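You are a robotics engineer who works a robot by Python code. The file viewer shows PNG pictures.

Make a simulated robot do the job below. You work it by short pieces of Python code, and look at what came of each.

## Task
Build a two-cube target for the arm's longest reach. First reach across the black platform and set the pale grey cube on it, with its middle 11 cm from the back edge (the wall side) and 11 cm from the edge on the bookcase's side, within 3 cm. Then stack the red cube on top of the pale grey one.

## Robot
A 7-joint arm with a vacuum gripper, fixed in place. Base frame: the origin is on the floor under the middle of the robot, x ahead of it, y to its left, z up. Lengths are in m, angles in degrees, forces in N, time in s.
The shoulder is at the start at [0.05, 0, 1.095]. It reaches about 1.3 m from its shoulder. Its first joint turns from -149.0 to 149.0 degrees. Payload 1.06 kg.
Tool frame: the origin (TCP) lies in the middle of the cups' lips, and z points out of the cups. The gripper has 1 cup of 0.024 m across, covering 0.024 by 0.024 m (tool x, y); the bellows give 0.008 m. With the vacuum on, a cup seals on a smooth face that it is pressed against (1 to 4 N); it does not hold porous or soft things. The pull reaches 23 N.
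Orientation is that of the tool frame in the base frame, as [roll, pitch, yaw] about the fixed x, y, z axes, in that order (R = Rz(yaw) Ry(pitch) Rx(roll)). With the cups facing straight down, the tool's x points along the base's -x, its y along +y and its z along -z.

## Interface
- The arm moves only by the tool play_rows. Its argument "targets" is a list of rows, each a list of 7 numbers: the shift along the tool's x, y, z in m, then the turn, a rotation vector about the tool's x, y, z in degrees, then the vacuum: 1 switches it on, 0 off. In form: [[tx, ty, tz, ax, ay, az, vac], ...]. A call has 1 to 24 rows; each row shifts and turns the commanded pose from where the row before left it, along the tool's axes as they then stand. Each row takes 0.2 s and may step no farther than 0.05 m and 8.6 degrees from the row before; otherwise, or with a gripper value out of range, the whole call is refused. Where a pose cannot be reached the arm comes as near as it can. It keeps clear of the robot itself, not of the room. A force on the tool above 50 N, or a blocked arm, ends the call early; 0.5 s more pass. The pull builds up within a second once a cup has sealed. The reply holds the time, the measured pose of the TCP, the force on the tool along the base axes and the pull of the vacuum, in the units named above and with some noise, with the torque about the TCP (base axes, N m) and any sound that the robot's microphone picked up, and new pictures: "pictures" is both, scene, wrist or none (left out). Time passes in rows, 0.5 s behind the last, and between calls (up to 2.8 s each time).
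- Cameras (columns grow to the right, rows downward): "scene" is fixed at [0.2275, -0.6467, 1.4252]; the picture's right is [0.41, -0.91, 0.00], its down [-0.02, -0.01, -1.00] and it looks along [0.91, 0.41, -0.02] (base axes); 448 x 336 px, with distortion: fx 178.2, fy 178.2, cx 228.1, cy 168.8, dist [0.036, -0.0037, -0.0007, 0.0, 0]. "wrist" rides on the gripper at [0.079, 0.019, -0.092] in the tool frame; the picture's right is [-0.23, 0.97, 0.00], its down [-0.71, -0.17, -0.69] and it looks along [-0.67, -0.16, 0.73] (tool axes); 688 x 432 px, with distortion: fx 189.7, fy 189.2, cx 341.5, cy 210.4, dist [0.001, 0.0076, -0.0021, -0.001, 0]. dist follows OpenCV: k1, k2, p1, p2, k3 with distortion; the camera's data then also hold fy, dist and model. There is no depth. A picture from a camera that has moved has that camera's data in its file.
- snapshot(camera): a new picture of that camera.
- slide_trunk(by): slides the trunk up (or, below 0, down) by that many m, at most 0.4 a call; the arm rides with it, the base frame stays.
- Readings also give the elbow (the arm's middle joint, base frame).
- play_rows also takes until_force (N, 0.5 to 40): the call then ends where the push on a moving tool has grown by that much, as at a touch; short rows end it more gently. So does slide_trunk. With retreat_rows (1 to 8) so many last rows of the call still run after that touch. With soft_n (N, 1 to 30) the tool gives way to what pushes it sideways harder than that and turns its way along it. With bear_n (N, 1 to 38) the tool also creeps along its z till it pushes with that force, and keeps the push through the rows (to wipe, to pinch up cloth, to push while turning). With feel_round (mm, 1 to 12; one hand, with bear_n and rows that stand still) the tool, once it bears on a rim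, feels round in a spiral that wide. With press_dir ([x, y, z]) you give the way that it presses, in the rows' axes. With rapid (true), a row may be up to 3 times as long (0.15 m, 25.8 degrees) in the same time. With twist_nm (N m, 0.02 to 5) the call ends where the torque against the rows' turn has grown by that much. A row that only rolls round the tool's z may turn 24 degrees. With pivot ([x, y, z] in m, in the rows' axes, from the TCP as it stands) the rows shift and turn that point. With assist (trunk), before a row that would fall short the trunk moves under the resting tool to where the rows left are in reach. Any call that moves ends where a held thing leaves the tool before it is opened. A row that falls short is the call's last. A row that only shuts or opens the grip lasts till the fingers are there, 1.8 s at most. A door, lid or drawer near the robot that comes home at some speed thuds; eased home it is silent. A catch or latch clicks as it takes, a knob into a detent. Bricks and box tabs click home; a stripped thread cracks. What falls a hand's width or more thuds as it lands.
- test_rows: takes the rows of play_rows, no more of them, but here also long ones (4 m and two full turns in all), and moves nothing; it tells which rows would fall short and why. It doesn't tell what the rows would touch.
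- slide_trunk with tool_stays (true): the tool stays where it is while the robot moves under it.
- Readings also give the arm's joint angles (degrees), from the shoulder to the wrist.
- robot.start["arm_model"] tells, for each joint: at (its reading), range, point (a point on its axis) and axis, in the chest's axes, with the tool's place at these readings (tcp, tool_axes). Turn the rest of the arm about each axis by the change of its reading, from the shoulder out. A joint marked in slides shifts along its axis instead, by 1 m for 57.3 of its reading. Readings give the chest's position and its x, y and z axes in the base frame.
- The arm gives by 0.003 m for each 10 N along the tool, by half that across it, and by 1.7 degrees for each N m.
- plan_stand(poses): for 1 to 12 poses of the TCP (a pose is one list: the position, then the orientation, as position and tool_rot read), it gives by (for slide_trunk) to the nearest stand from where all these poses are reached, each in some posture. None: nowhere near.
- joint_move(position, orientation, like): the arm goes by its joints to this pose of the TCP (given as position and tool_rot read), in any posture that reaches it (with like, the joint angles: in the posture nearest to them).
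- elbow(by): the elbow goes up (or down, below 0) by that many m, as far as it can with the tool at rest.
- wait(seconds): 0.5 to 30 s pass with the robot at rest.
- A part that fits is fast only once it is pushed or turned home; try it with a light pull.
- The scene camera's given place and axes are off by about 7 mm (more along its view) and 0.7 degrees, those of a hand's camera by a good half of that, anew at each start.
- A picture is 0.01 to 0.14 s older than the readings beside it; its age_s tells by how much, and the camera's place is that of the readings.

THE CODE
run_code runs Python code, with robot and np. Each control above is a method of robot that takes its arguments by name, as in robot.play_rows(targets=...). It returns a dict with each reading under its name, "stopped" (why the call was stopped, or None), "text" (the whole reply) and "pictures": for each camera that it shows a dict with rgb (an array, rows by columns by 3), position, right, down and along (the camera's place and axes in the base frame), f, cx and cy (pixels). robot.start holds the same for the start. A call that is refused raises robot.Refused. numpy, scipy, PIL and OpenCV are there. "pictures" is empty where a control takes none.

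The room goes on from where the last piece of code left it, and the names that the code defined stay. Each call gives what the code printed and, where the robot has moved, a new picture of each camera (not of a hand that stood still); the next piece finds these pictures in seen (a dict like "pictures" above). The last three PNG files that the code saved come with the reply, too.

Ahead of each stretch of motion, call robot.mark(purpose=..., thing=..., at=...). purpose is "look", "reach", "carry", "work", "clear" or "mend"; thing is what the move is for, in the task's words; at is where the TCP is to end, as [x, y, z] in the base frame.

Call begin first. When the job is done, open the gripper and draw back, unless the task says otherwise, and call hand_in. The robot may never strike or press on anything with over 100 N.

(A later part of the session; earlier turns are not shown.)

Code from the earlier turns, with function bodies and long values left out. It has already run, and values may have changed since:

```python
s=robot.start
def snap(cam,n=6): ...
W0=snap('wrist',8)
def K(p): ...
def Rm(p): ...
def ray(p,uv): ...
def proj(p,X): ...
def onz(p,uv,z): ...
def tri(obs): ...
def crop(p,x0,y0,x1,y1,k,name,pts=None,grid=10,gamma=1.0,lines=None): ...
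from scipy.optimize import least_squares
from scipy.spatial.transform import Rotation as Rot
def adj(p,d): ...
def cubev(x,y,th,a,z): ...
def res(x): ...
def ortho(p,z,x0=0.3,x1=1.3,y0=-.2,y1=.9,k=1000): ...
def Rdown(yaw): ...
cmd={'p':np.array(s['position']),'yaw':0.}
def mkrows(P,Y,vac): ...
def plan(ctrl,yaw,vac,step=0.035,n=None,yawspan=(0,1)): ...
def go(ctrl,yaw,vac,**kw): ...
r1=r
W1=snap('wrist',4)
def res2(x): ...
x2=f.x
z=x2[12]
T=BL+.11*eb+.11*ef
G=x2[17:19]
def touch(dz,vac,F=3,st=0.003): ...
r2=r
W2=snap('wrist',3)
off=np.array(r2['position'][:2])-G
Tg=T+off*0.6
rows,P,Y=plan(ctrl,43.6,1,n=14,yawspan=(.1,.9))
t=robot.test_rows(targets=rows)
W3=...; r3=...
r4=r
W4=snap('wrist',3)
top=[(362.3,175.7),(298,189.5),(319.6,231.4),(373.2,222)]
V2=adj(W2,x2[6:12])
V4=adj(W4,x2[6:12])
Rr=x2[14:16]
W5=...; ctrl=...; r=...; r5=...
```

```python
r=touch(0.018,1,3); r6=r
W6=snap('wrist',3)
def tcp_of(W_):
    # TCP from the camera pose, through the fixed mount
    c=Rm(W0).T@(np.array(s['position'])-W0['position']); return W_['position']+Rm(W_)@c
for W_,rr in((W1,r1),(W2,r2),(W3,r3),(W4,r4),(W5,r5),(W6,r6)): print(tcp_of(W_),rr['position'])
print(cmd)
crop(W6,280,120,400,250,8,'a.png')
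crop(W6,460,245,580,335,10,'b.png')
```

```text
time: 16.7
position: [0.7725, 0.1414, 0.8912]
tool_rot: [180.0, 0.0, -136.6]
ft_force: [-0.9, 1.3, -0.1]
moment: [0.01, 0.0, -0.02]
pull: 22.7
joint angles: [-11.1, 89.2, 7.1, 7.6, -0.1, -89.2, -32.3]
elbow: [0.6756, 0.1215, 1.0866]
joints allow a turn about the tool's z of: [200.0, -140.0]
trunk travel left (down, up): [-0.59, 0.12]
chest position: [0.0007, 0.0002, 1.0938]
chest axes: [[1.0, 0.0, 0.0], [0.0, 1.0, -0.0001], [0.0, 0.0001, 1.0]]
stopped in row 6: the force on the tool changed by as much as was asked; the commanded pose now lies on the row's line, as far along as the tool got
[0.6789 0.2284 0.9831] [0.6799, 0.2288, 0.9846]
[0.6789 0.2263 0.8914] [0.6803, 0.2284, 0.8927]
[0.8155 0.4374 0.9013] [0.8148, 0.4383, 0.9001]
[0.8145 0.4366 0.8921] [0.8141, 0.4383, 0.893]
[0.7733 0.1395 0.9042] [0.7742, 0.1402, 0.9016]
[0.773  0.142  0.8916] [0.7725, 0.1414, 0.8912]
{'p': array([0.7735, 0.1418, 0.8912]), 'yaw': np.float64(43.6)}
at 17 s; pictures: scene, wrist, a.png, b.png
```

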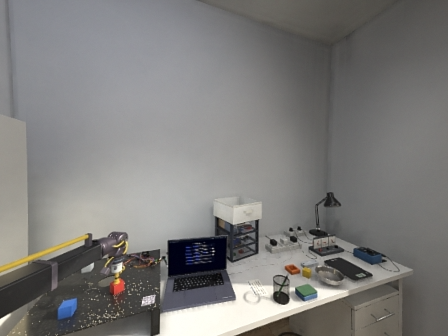

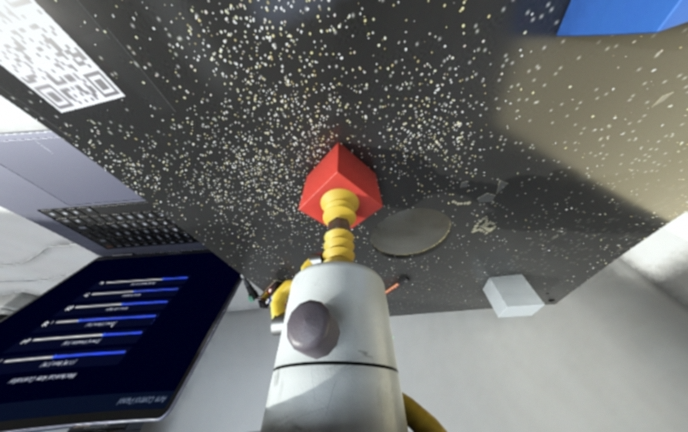

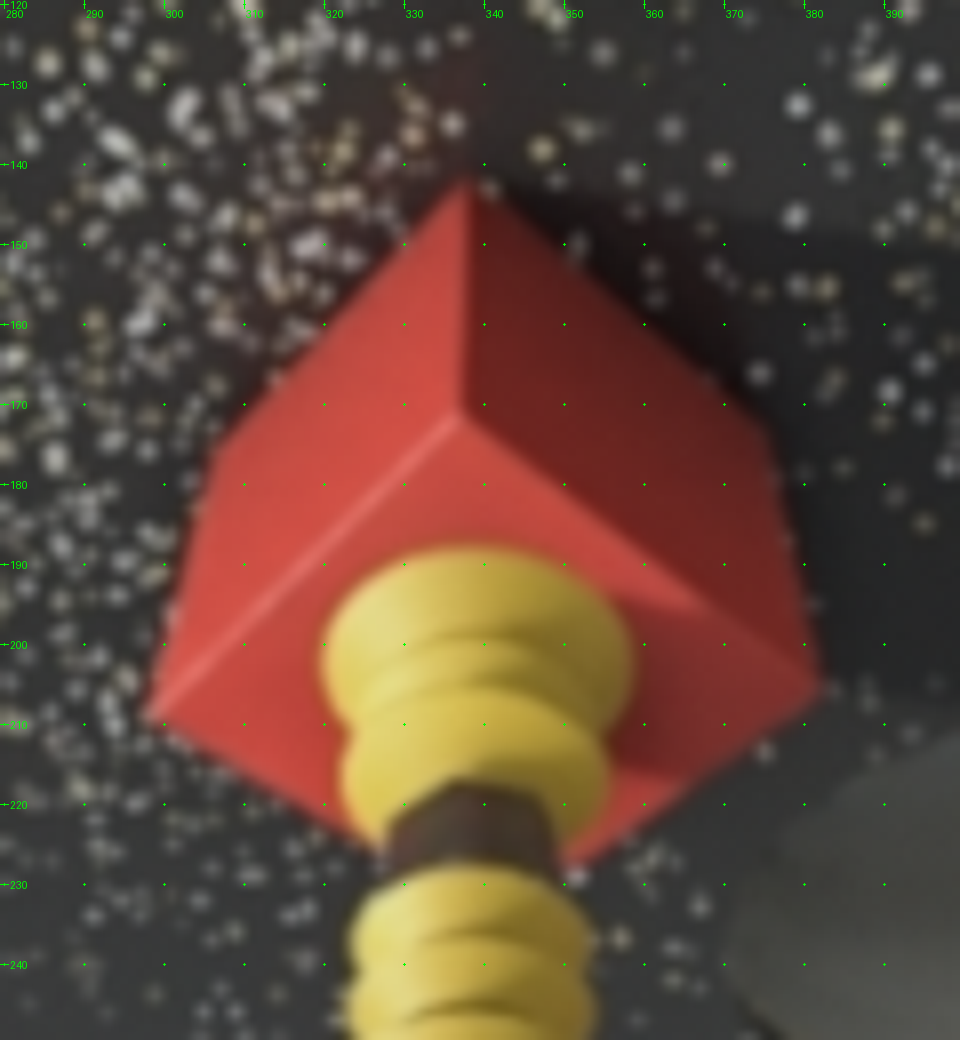

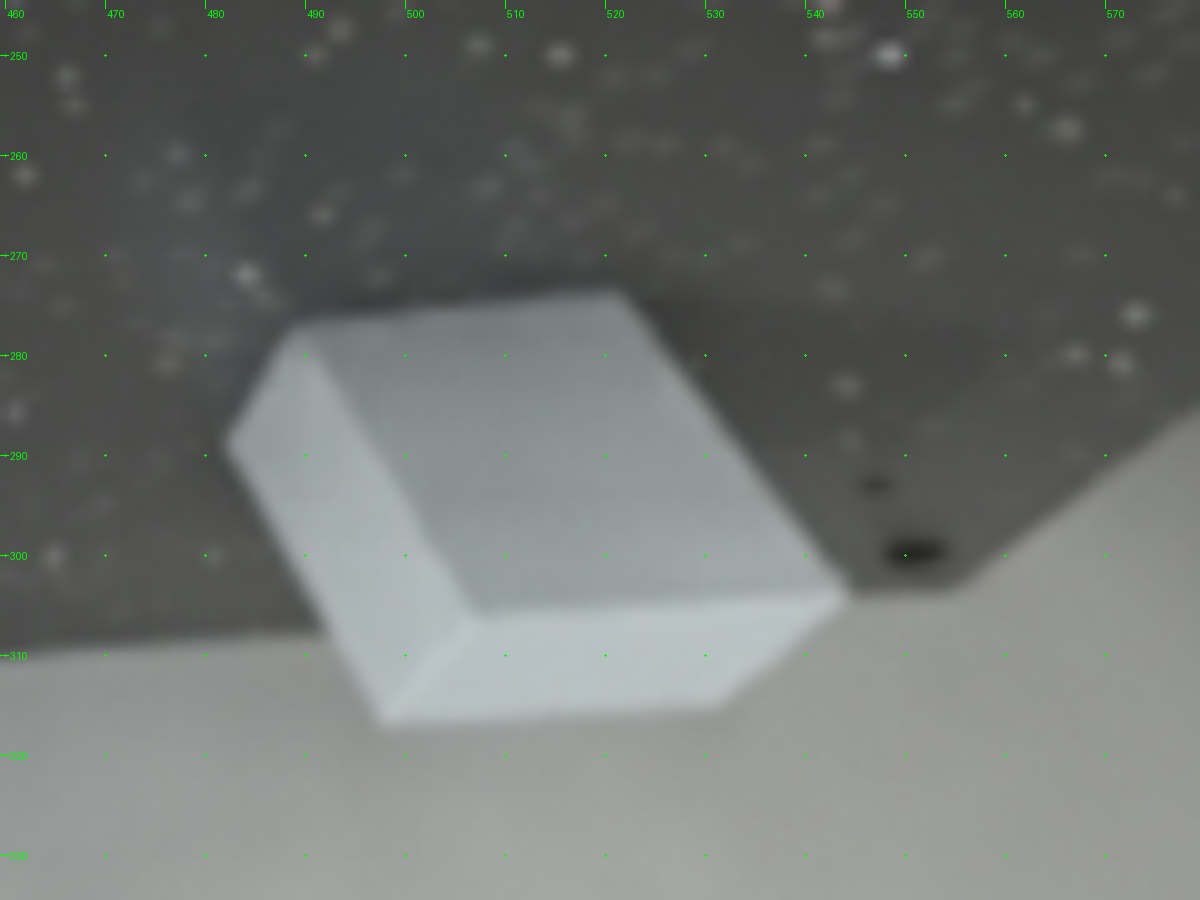

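```python
C=adj(W0,x2[6:12]); C['position']=C['position']-np.array(s['position'])
# cup rim
th=np.linspace(0,2*np.pi,200); rim=proj(C,np.c_[.012*np.cos(th),.012*np.sin(th),0*th]); print(rim.min(0),rim.max(0),'seen: 319.5..358.7, top 187.5')
def inhand(o,th0):
    g=lambda v:np.concatenate([proj(C,cubev(v[0],v[1],v[2],.04,v[3])[k])[0]-u for k,u in o.items()])
    f=least_squares(g,[0,0,th0,-.04]); print(f.x,np.degrees(f.x[2]),f.fun.round(1)); return f.x
gi=inhand({0:top[0],1:top[1],2:top[2],3:top[3],4:(358.5,145.2),5:(307,158)},np.radians(-88.7))
ri=inhand({0:(336.7,171),1:(297.5,209),3:(382.7,205.5),4:(338,141),5:(306,176),7:(375.2,173)},np.radians(-55.8))
```

```text
[321.5881 186.9024] [357.7139 214.3533] seen: 319.5..358.7, top 187.5
[ 0.0018 -0.0013 -1.5447 -0.0366] -88.50517439865531 [ 0.2 -0.  -0.2  0.3  0.2 -0.3 -0.3  0.   0.  -0.1 -0.  -0. ]
[ 0.0029 -0.0006 -0.9635 -0.0373] -55.203715231230596 [-0.2 -0.4  0.2  0.  -0.2  0.4  0.  -0.2  0.2  0.1  0.   0.1]
at 17 s; pictures: none, as the robot has not moved
```

```python
R2=lambda a:Rot.from_euler('z',a,degrees=True).as_matrix()[:2,:2]
yw=43.6+np.degrees(gi[2]-ri[2])
Gc=np.array([0.8150,0.4376])+R2(43.6)@gi[:2]; Tr=Gc-R2(yw)@ri[:2]; print(yw,Gc,Tr)
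robot.mark(purpose='carry',thing='red cube',at=[float(Tr[0]),float(Tr[1]),0.932])
ctrl=[[cmd['p'][0],cmd['p'][1],1.01],[Tr[0],Tr[1],1.03],[Tr[0],Tr[1],0.943]]
rows,P,Y=plan(ctrl,yw,1,n=15,yawspan=(.08,.92)); print(P.round(3)); t=robot.test_rows(targets=rows); print(t['text'])
if 'every row' in t['text']:
    r=go(ctrl,yw,1,n=15,yawspan=(.08,.92)); r7=r
    W7=snap('wrist',3); S7=snap('scene',4)
    crop(W7,280,110,400,250,8,'a.png')
    crop(S7,60,230,120,285,16,'b.png')
```

```text
10.298540832575291 [0.8172 0.4379] [0.8143 0.438 ]
[[0.774 0.142 0.896]
 [0.774 0.144 0.909]
 [0.775 0.152 0.928]
 [0.777 0.169 0.948]
 [0.781 0.195 0.965]
 [0.785 0.226 0.979]
 [0.79  0.26  0.989]
 [0.795 0.296 0.995]
 [0.8   0.332 0.997]
 [0.804 0.366 0.994]
 [0.809 0.396 0.987]
 [0.812 0.42  0.975]
 [0.814 0.434 0.96 ]
 [0.814 0.438 0.948]
 [0.814 0.438 0.943]]
every row is in reach
time: 20.0
position: [0.8141, 0.4375, 0.9427]
tool_rot: [179.6, -0.1, -169.6]
ft_force: [0.3, 0.2, 0.2]
moment: [0.03, -0.02, -0.03]
pull: 23.0
joint angles: [-29.8, 92.7, 11.3, 11.7, 0.3, -92.7, 19.3]
elbow: [0.7306, 0.3867, 1.1346]
joints allow a turn about the tool's z of: [150.0, -190.0]
trunk travel left (down, up): [-0.59, 0.12]
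chest position: [0.0007, 0.0002, 1.0938]
chest axes: [[1.0, 0.0, 0.0], [0.0, 1.0, -0.0001], [0.0, 0.0001, 1.0]]
at 20 s; pictures: scene, wrist, a.png, b.png
```

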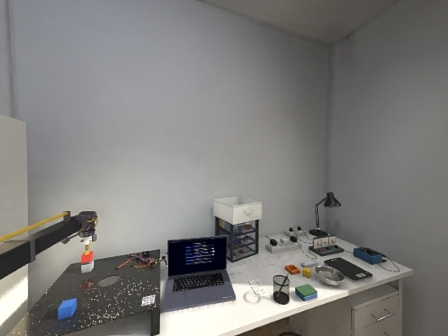

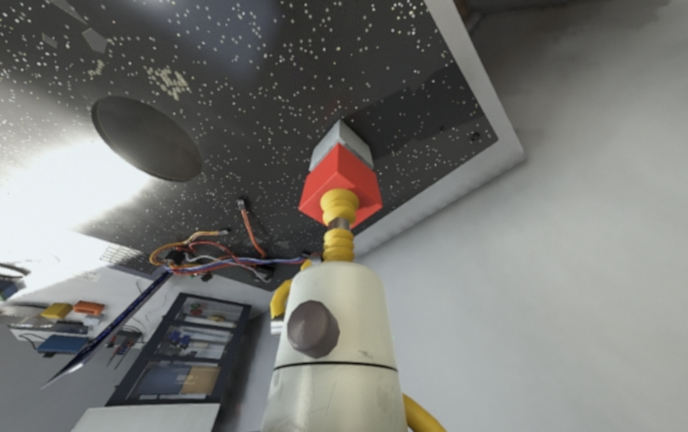

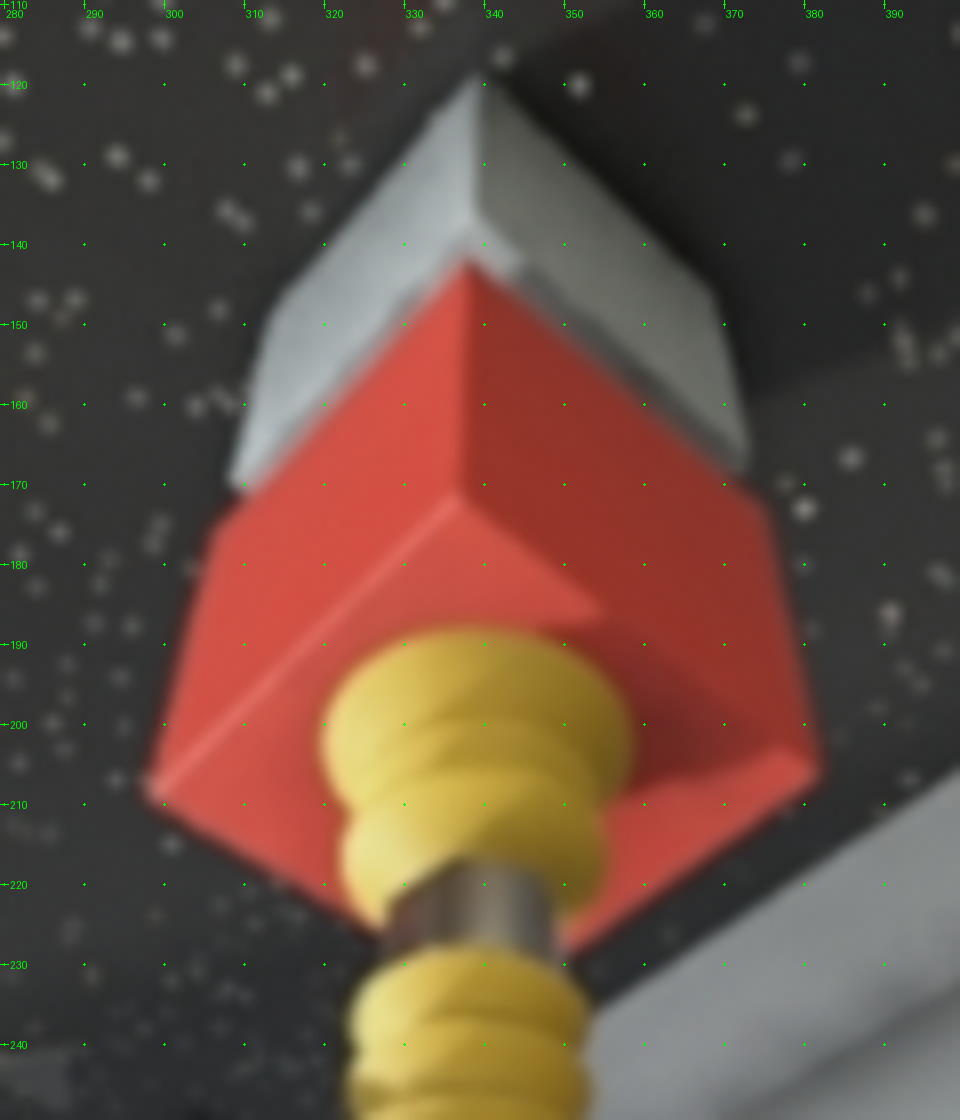

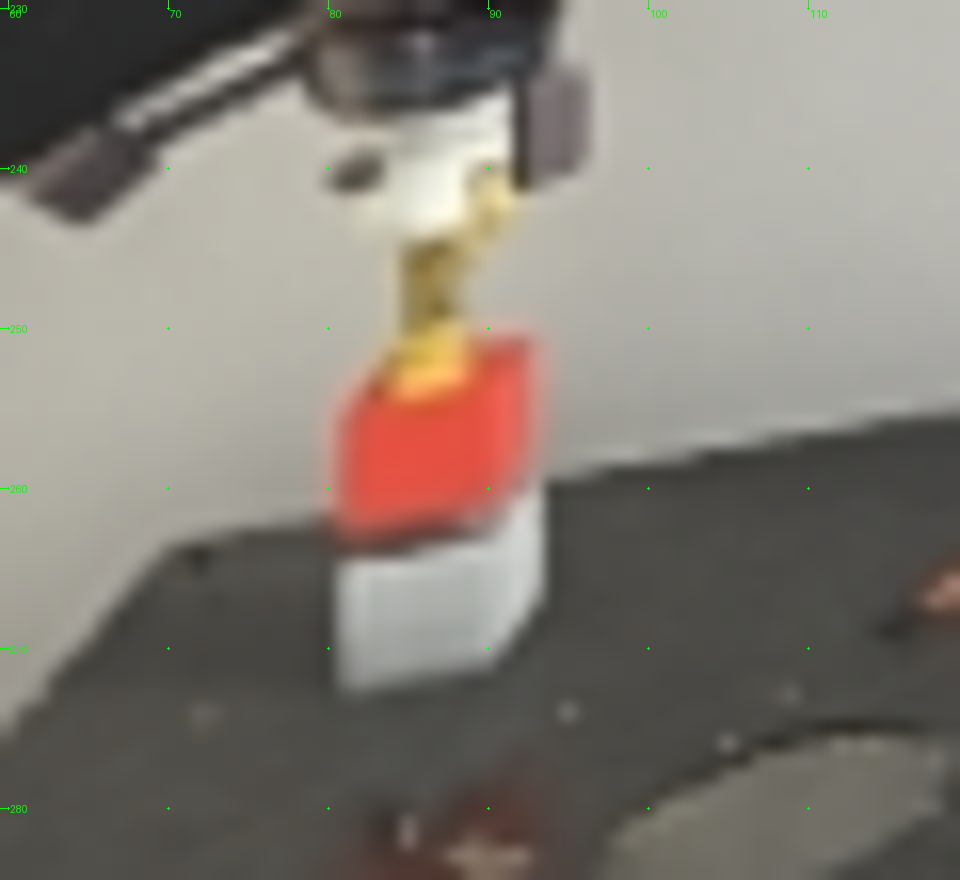

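```python
g7=inhand({0:(338.6,136),1:(308,170.5),3:(373.5,167),4:(339.3,118),5:(313,149),7:(368.7,146)},np.radians(-55.8))
print(g7-ri)
if np.linalg.norm((g7-ri)[:2])<0.004:
    r=touch(0.02,1,3,st=0.0025); r8=r
    W8=snap('wrist',3); crop(W8,280,110,400,250,8,'a.png')
```

```text
[ 0.0033 -0.0008 -0.9637 -0.0875] -55.21638913030106 [-0.4 -0.2 -0.1 -0.5  0.1  0.1 -0.2  0.1  0.3  0.2  0.4  0.4]
[ 0.0004 -0.0002 -0.0002 -0.0502]
time: 22.0
position: [0.8131, 0.439, 0.9314]
tool_rot: [179.6, -0.1, -169.6]
ft_force: [0.5, 0.9, 0.5]
moment: [0.01, 0.02, -0.01]
pull: 23.0
joint angles: [-29.8, 91.9, 11.2, 11.7, 0.3, -91.9, 19.3]
elbow: [0.7253, 0.3884, 1.1206]
joints allow a turn about the tool's z of: [150.0, -190.0]
trunk travel left (down, up): [-0.59, 0.12]
chest position: [0.0007, 0.0002, 1.0938]
chest axes: [[1.0, 0.0, 0.0], [0.0, 1.0, 0.0], [0.0, 0.0, 1.0]]
stopped in row 8: the force on the tool changed by as much as was asked; the commanded pose now lies on the row's line, as far along as the tool got
at 22 s; pictures: scene, wrist, a.png
```

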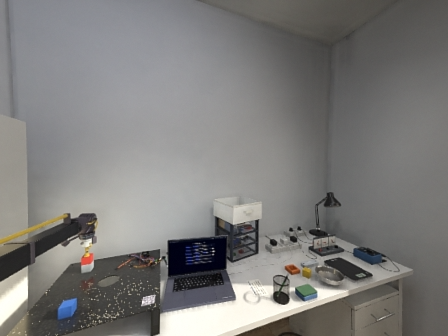

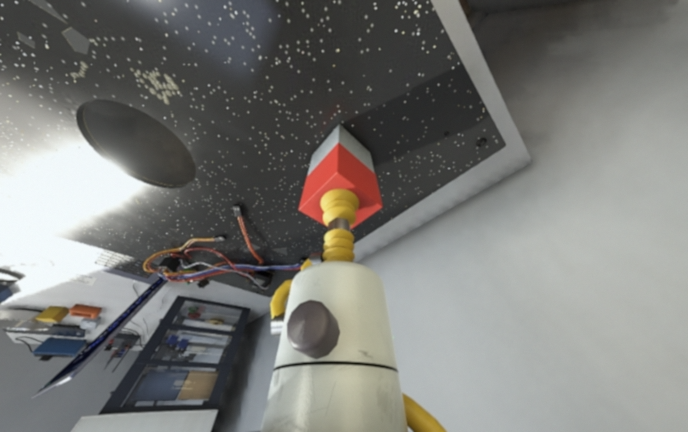

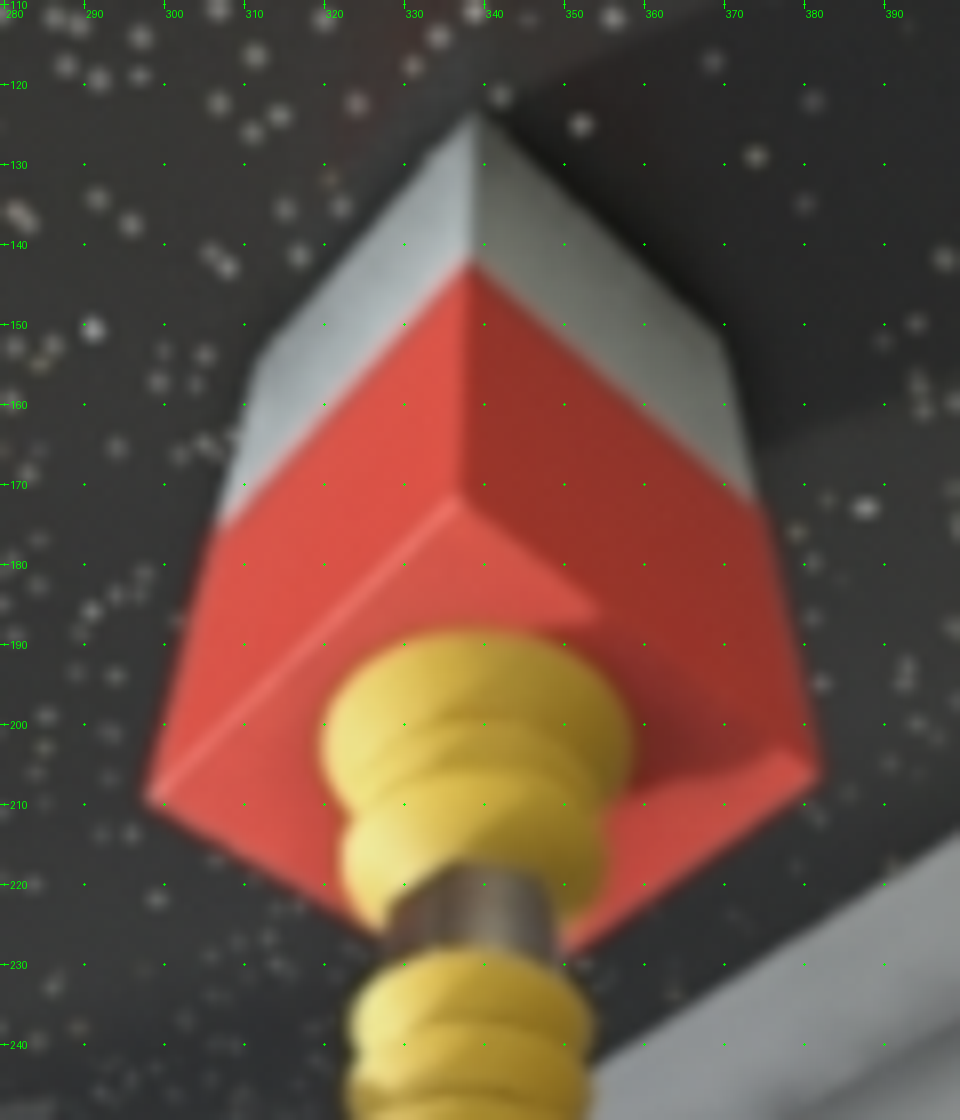

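```python
end=[0.72,0.385,1.06]
robot.mark(purpose='clear',thing='red cube',at=end)
r=robot.play_rows(targets=[[0,0,0,0,0,0,0]]); print(r['pull'])
if r['pull']<2:
    r=go([[cmd['p'][0],cmd['p'][1],1.04],end],yw,0,n=8)
    W9=snap('wrist',4);S9=snap('scene',4);V9=adj(W9,x2[6:12])
    ortho(V9,z,0.6,1.0,0.25,0.7,2500).save('a.png')
    crop(S9,0,205,170,336,8,'b.png')
    crop(W9,360,110,520,230,8,'c.png')
```

```text
0.0
time: 24.8
position: [0.72, 0.3863, 1.0603]
tool_rot: [-179.9, 0.1, -169.5]
ft_force: [0.9, -0.6, 0.0]
moment: [0.02, 0.01, 0.01]
pull: 0.1
joint angles: [-30.0, 101.6, 8.6, 9.1, -0.2, -101.6, 19.4]
elbow: [0.633, 0.3382, 1.2349]
joints allow a turn about the tool's z of: [150.0, -190.0]
trunk travel left (down, up): [-0.59, 0.12]
chest position: [0.0006, 0.0002, 1.0938]
chest axes: [[1.0, 0.0, 0.0001], [0.0, 1.0, -0.0001], [-0.0001, 0.0001, 1.0]]
at 25 s; pictures: scene, wrist, a.png, b.png, c.png
```

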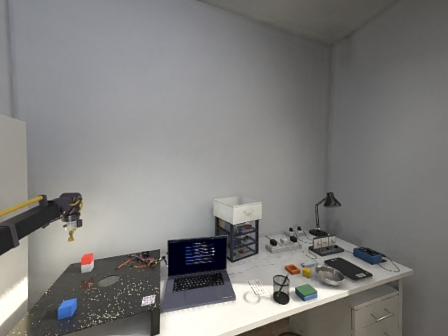

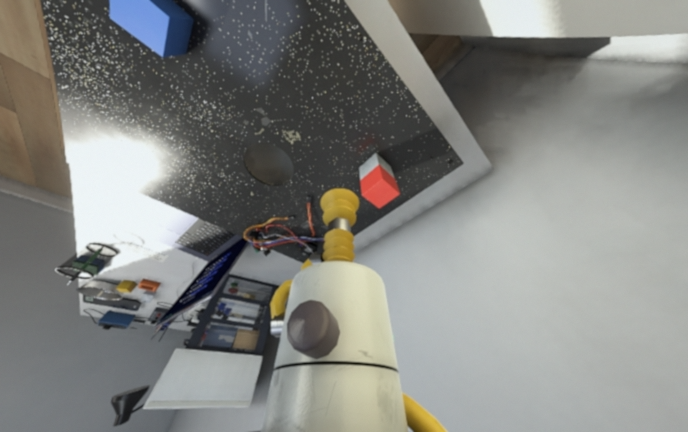

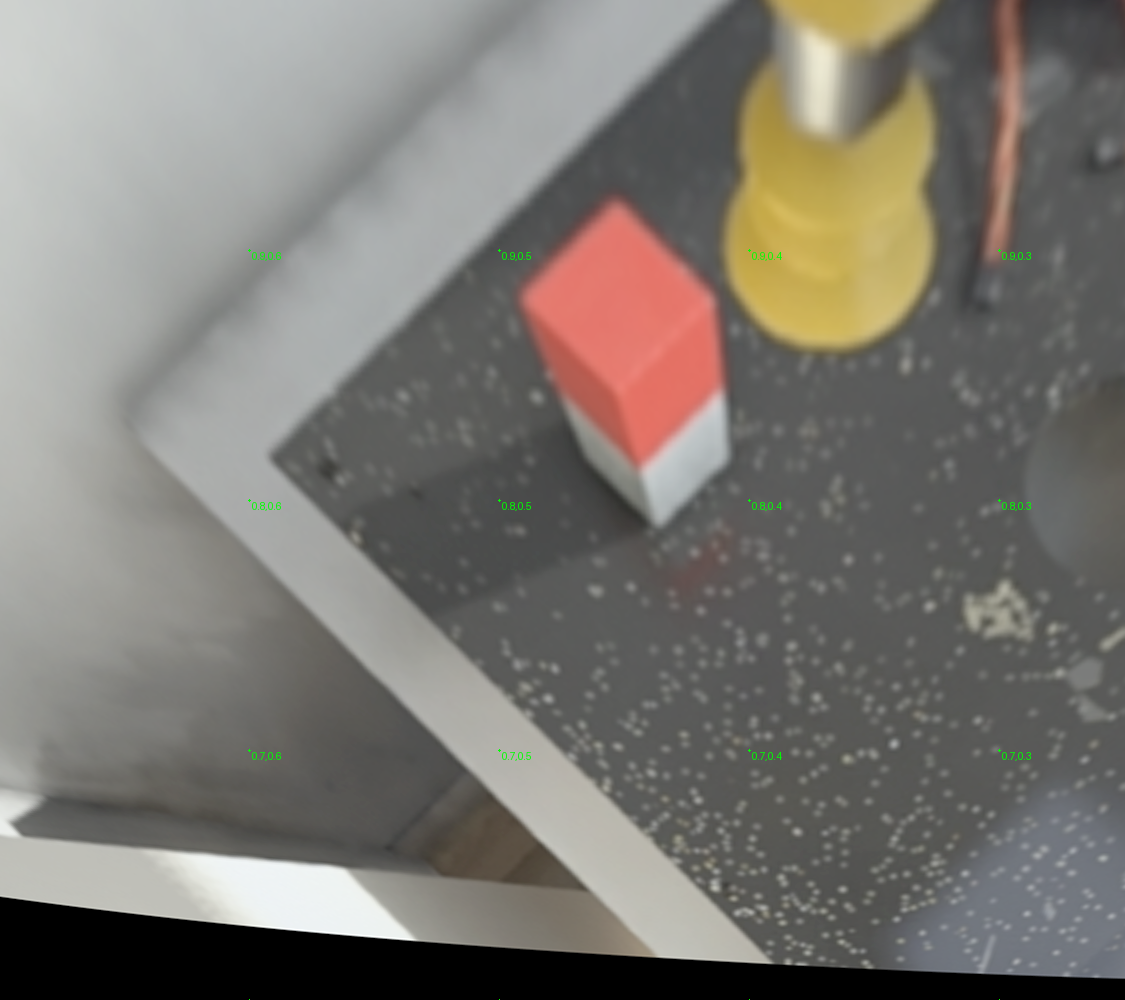

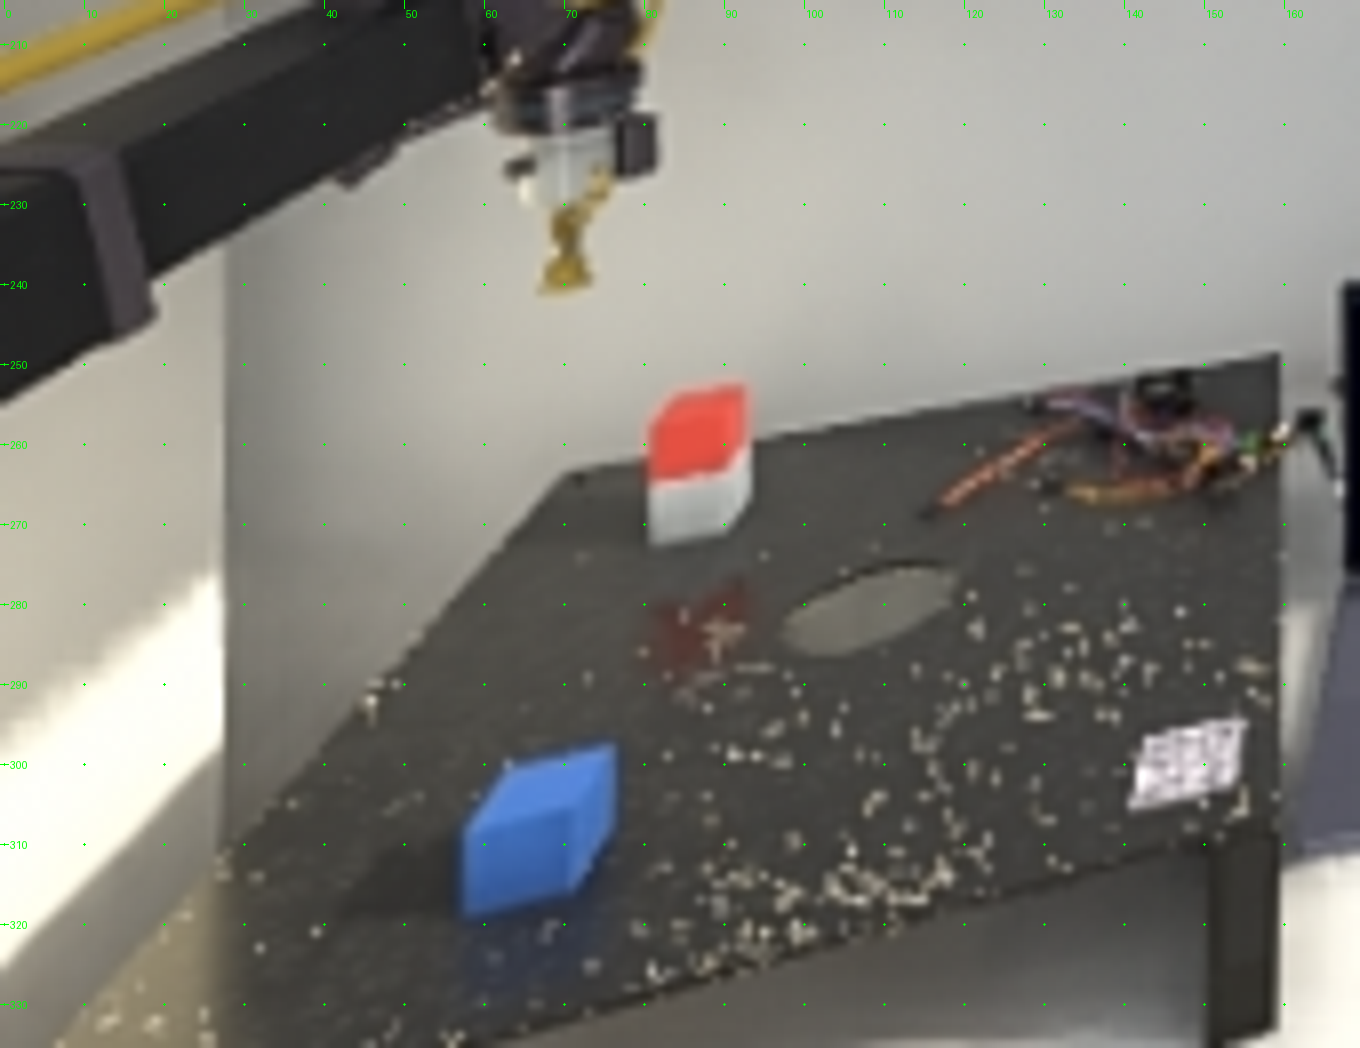

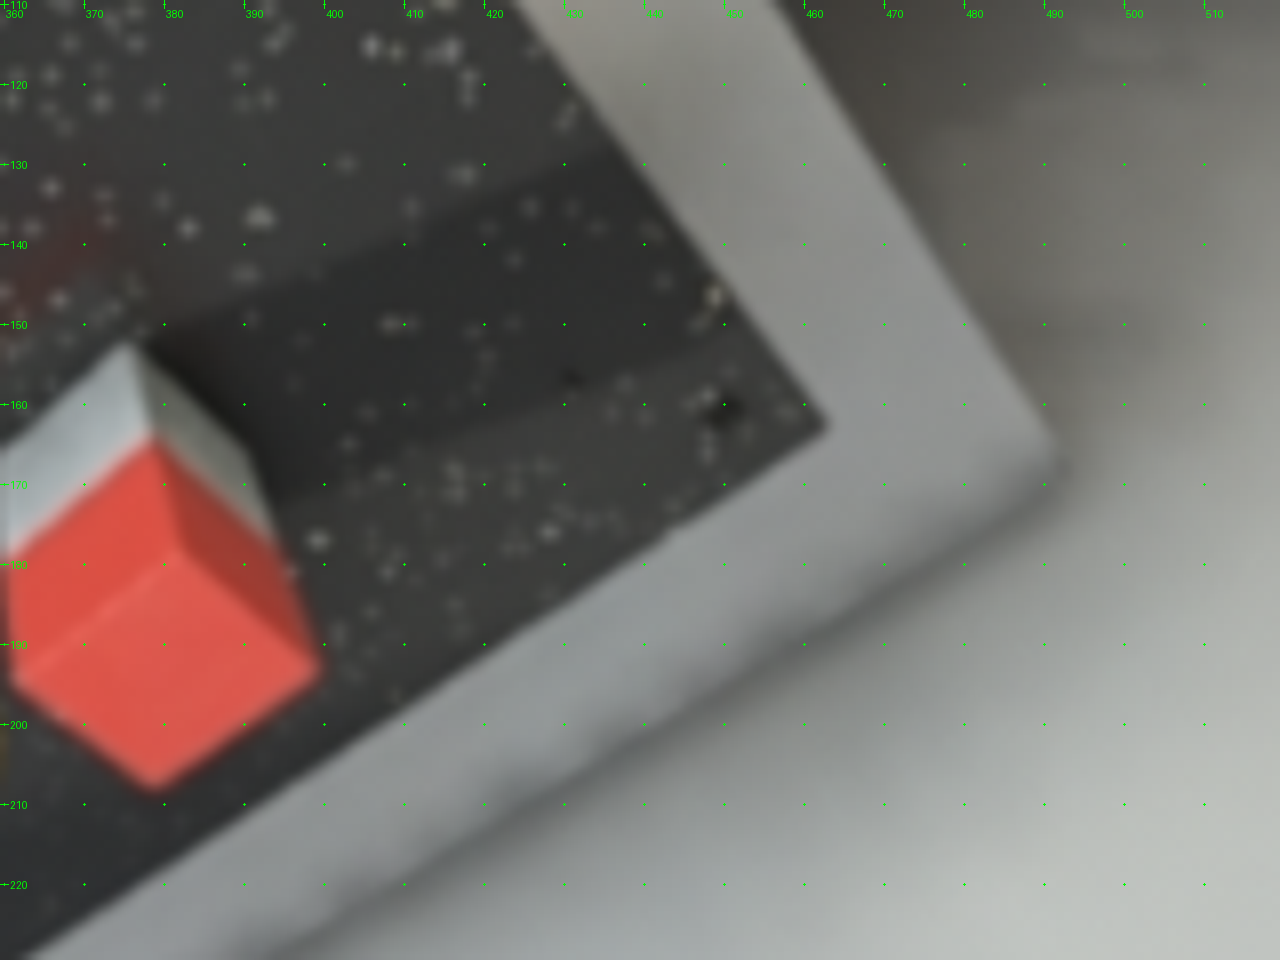

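Request:
hand_in()

```text
Handed in.
```

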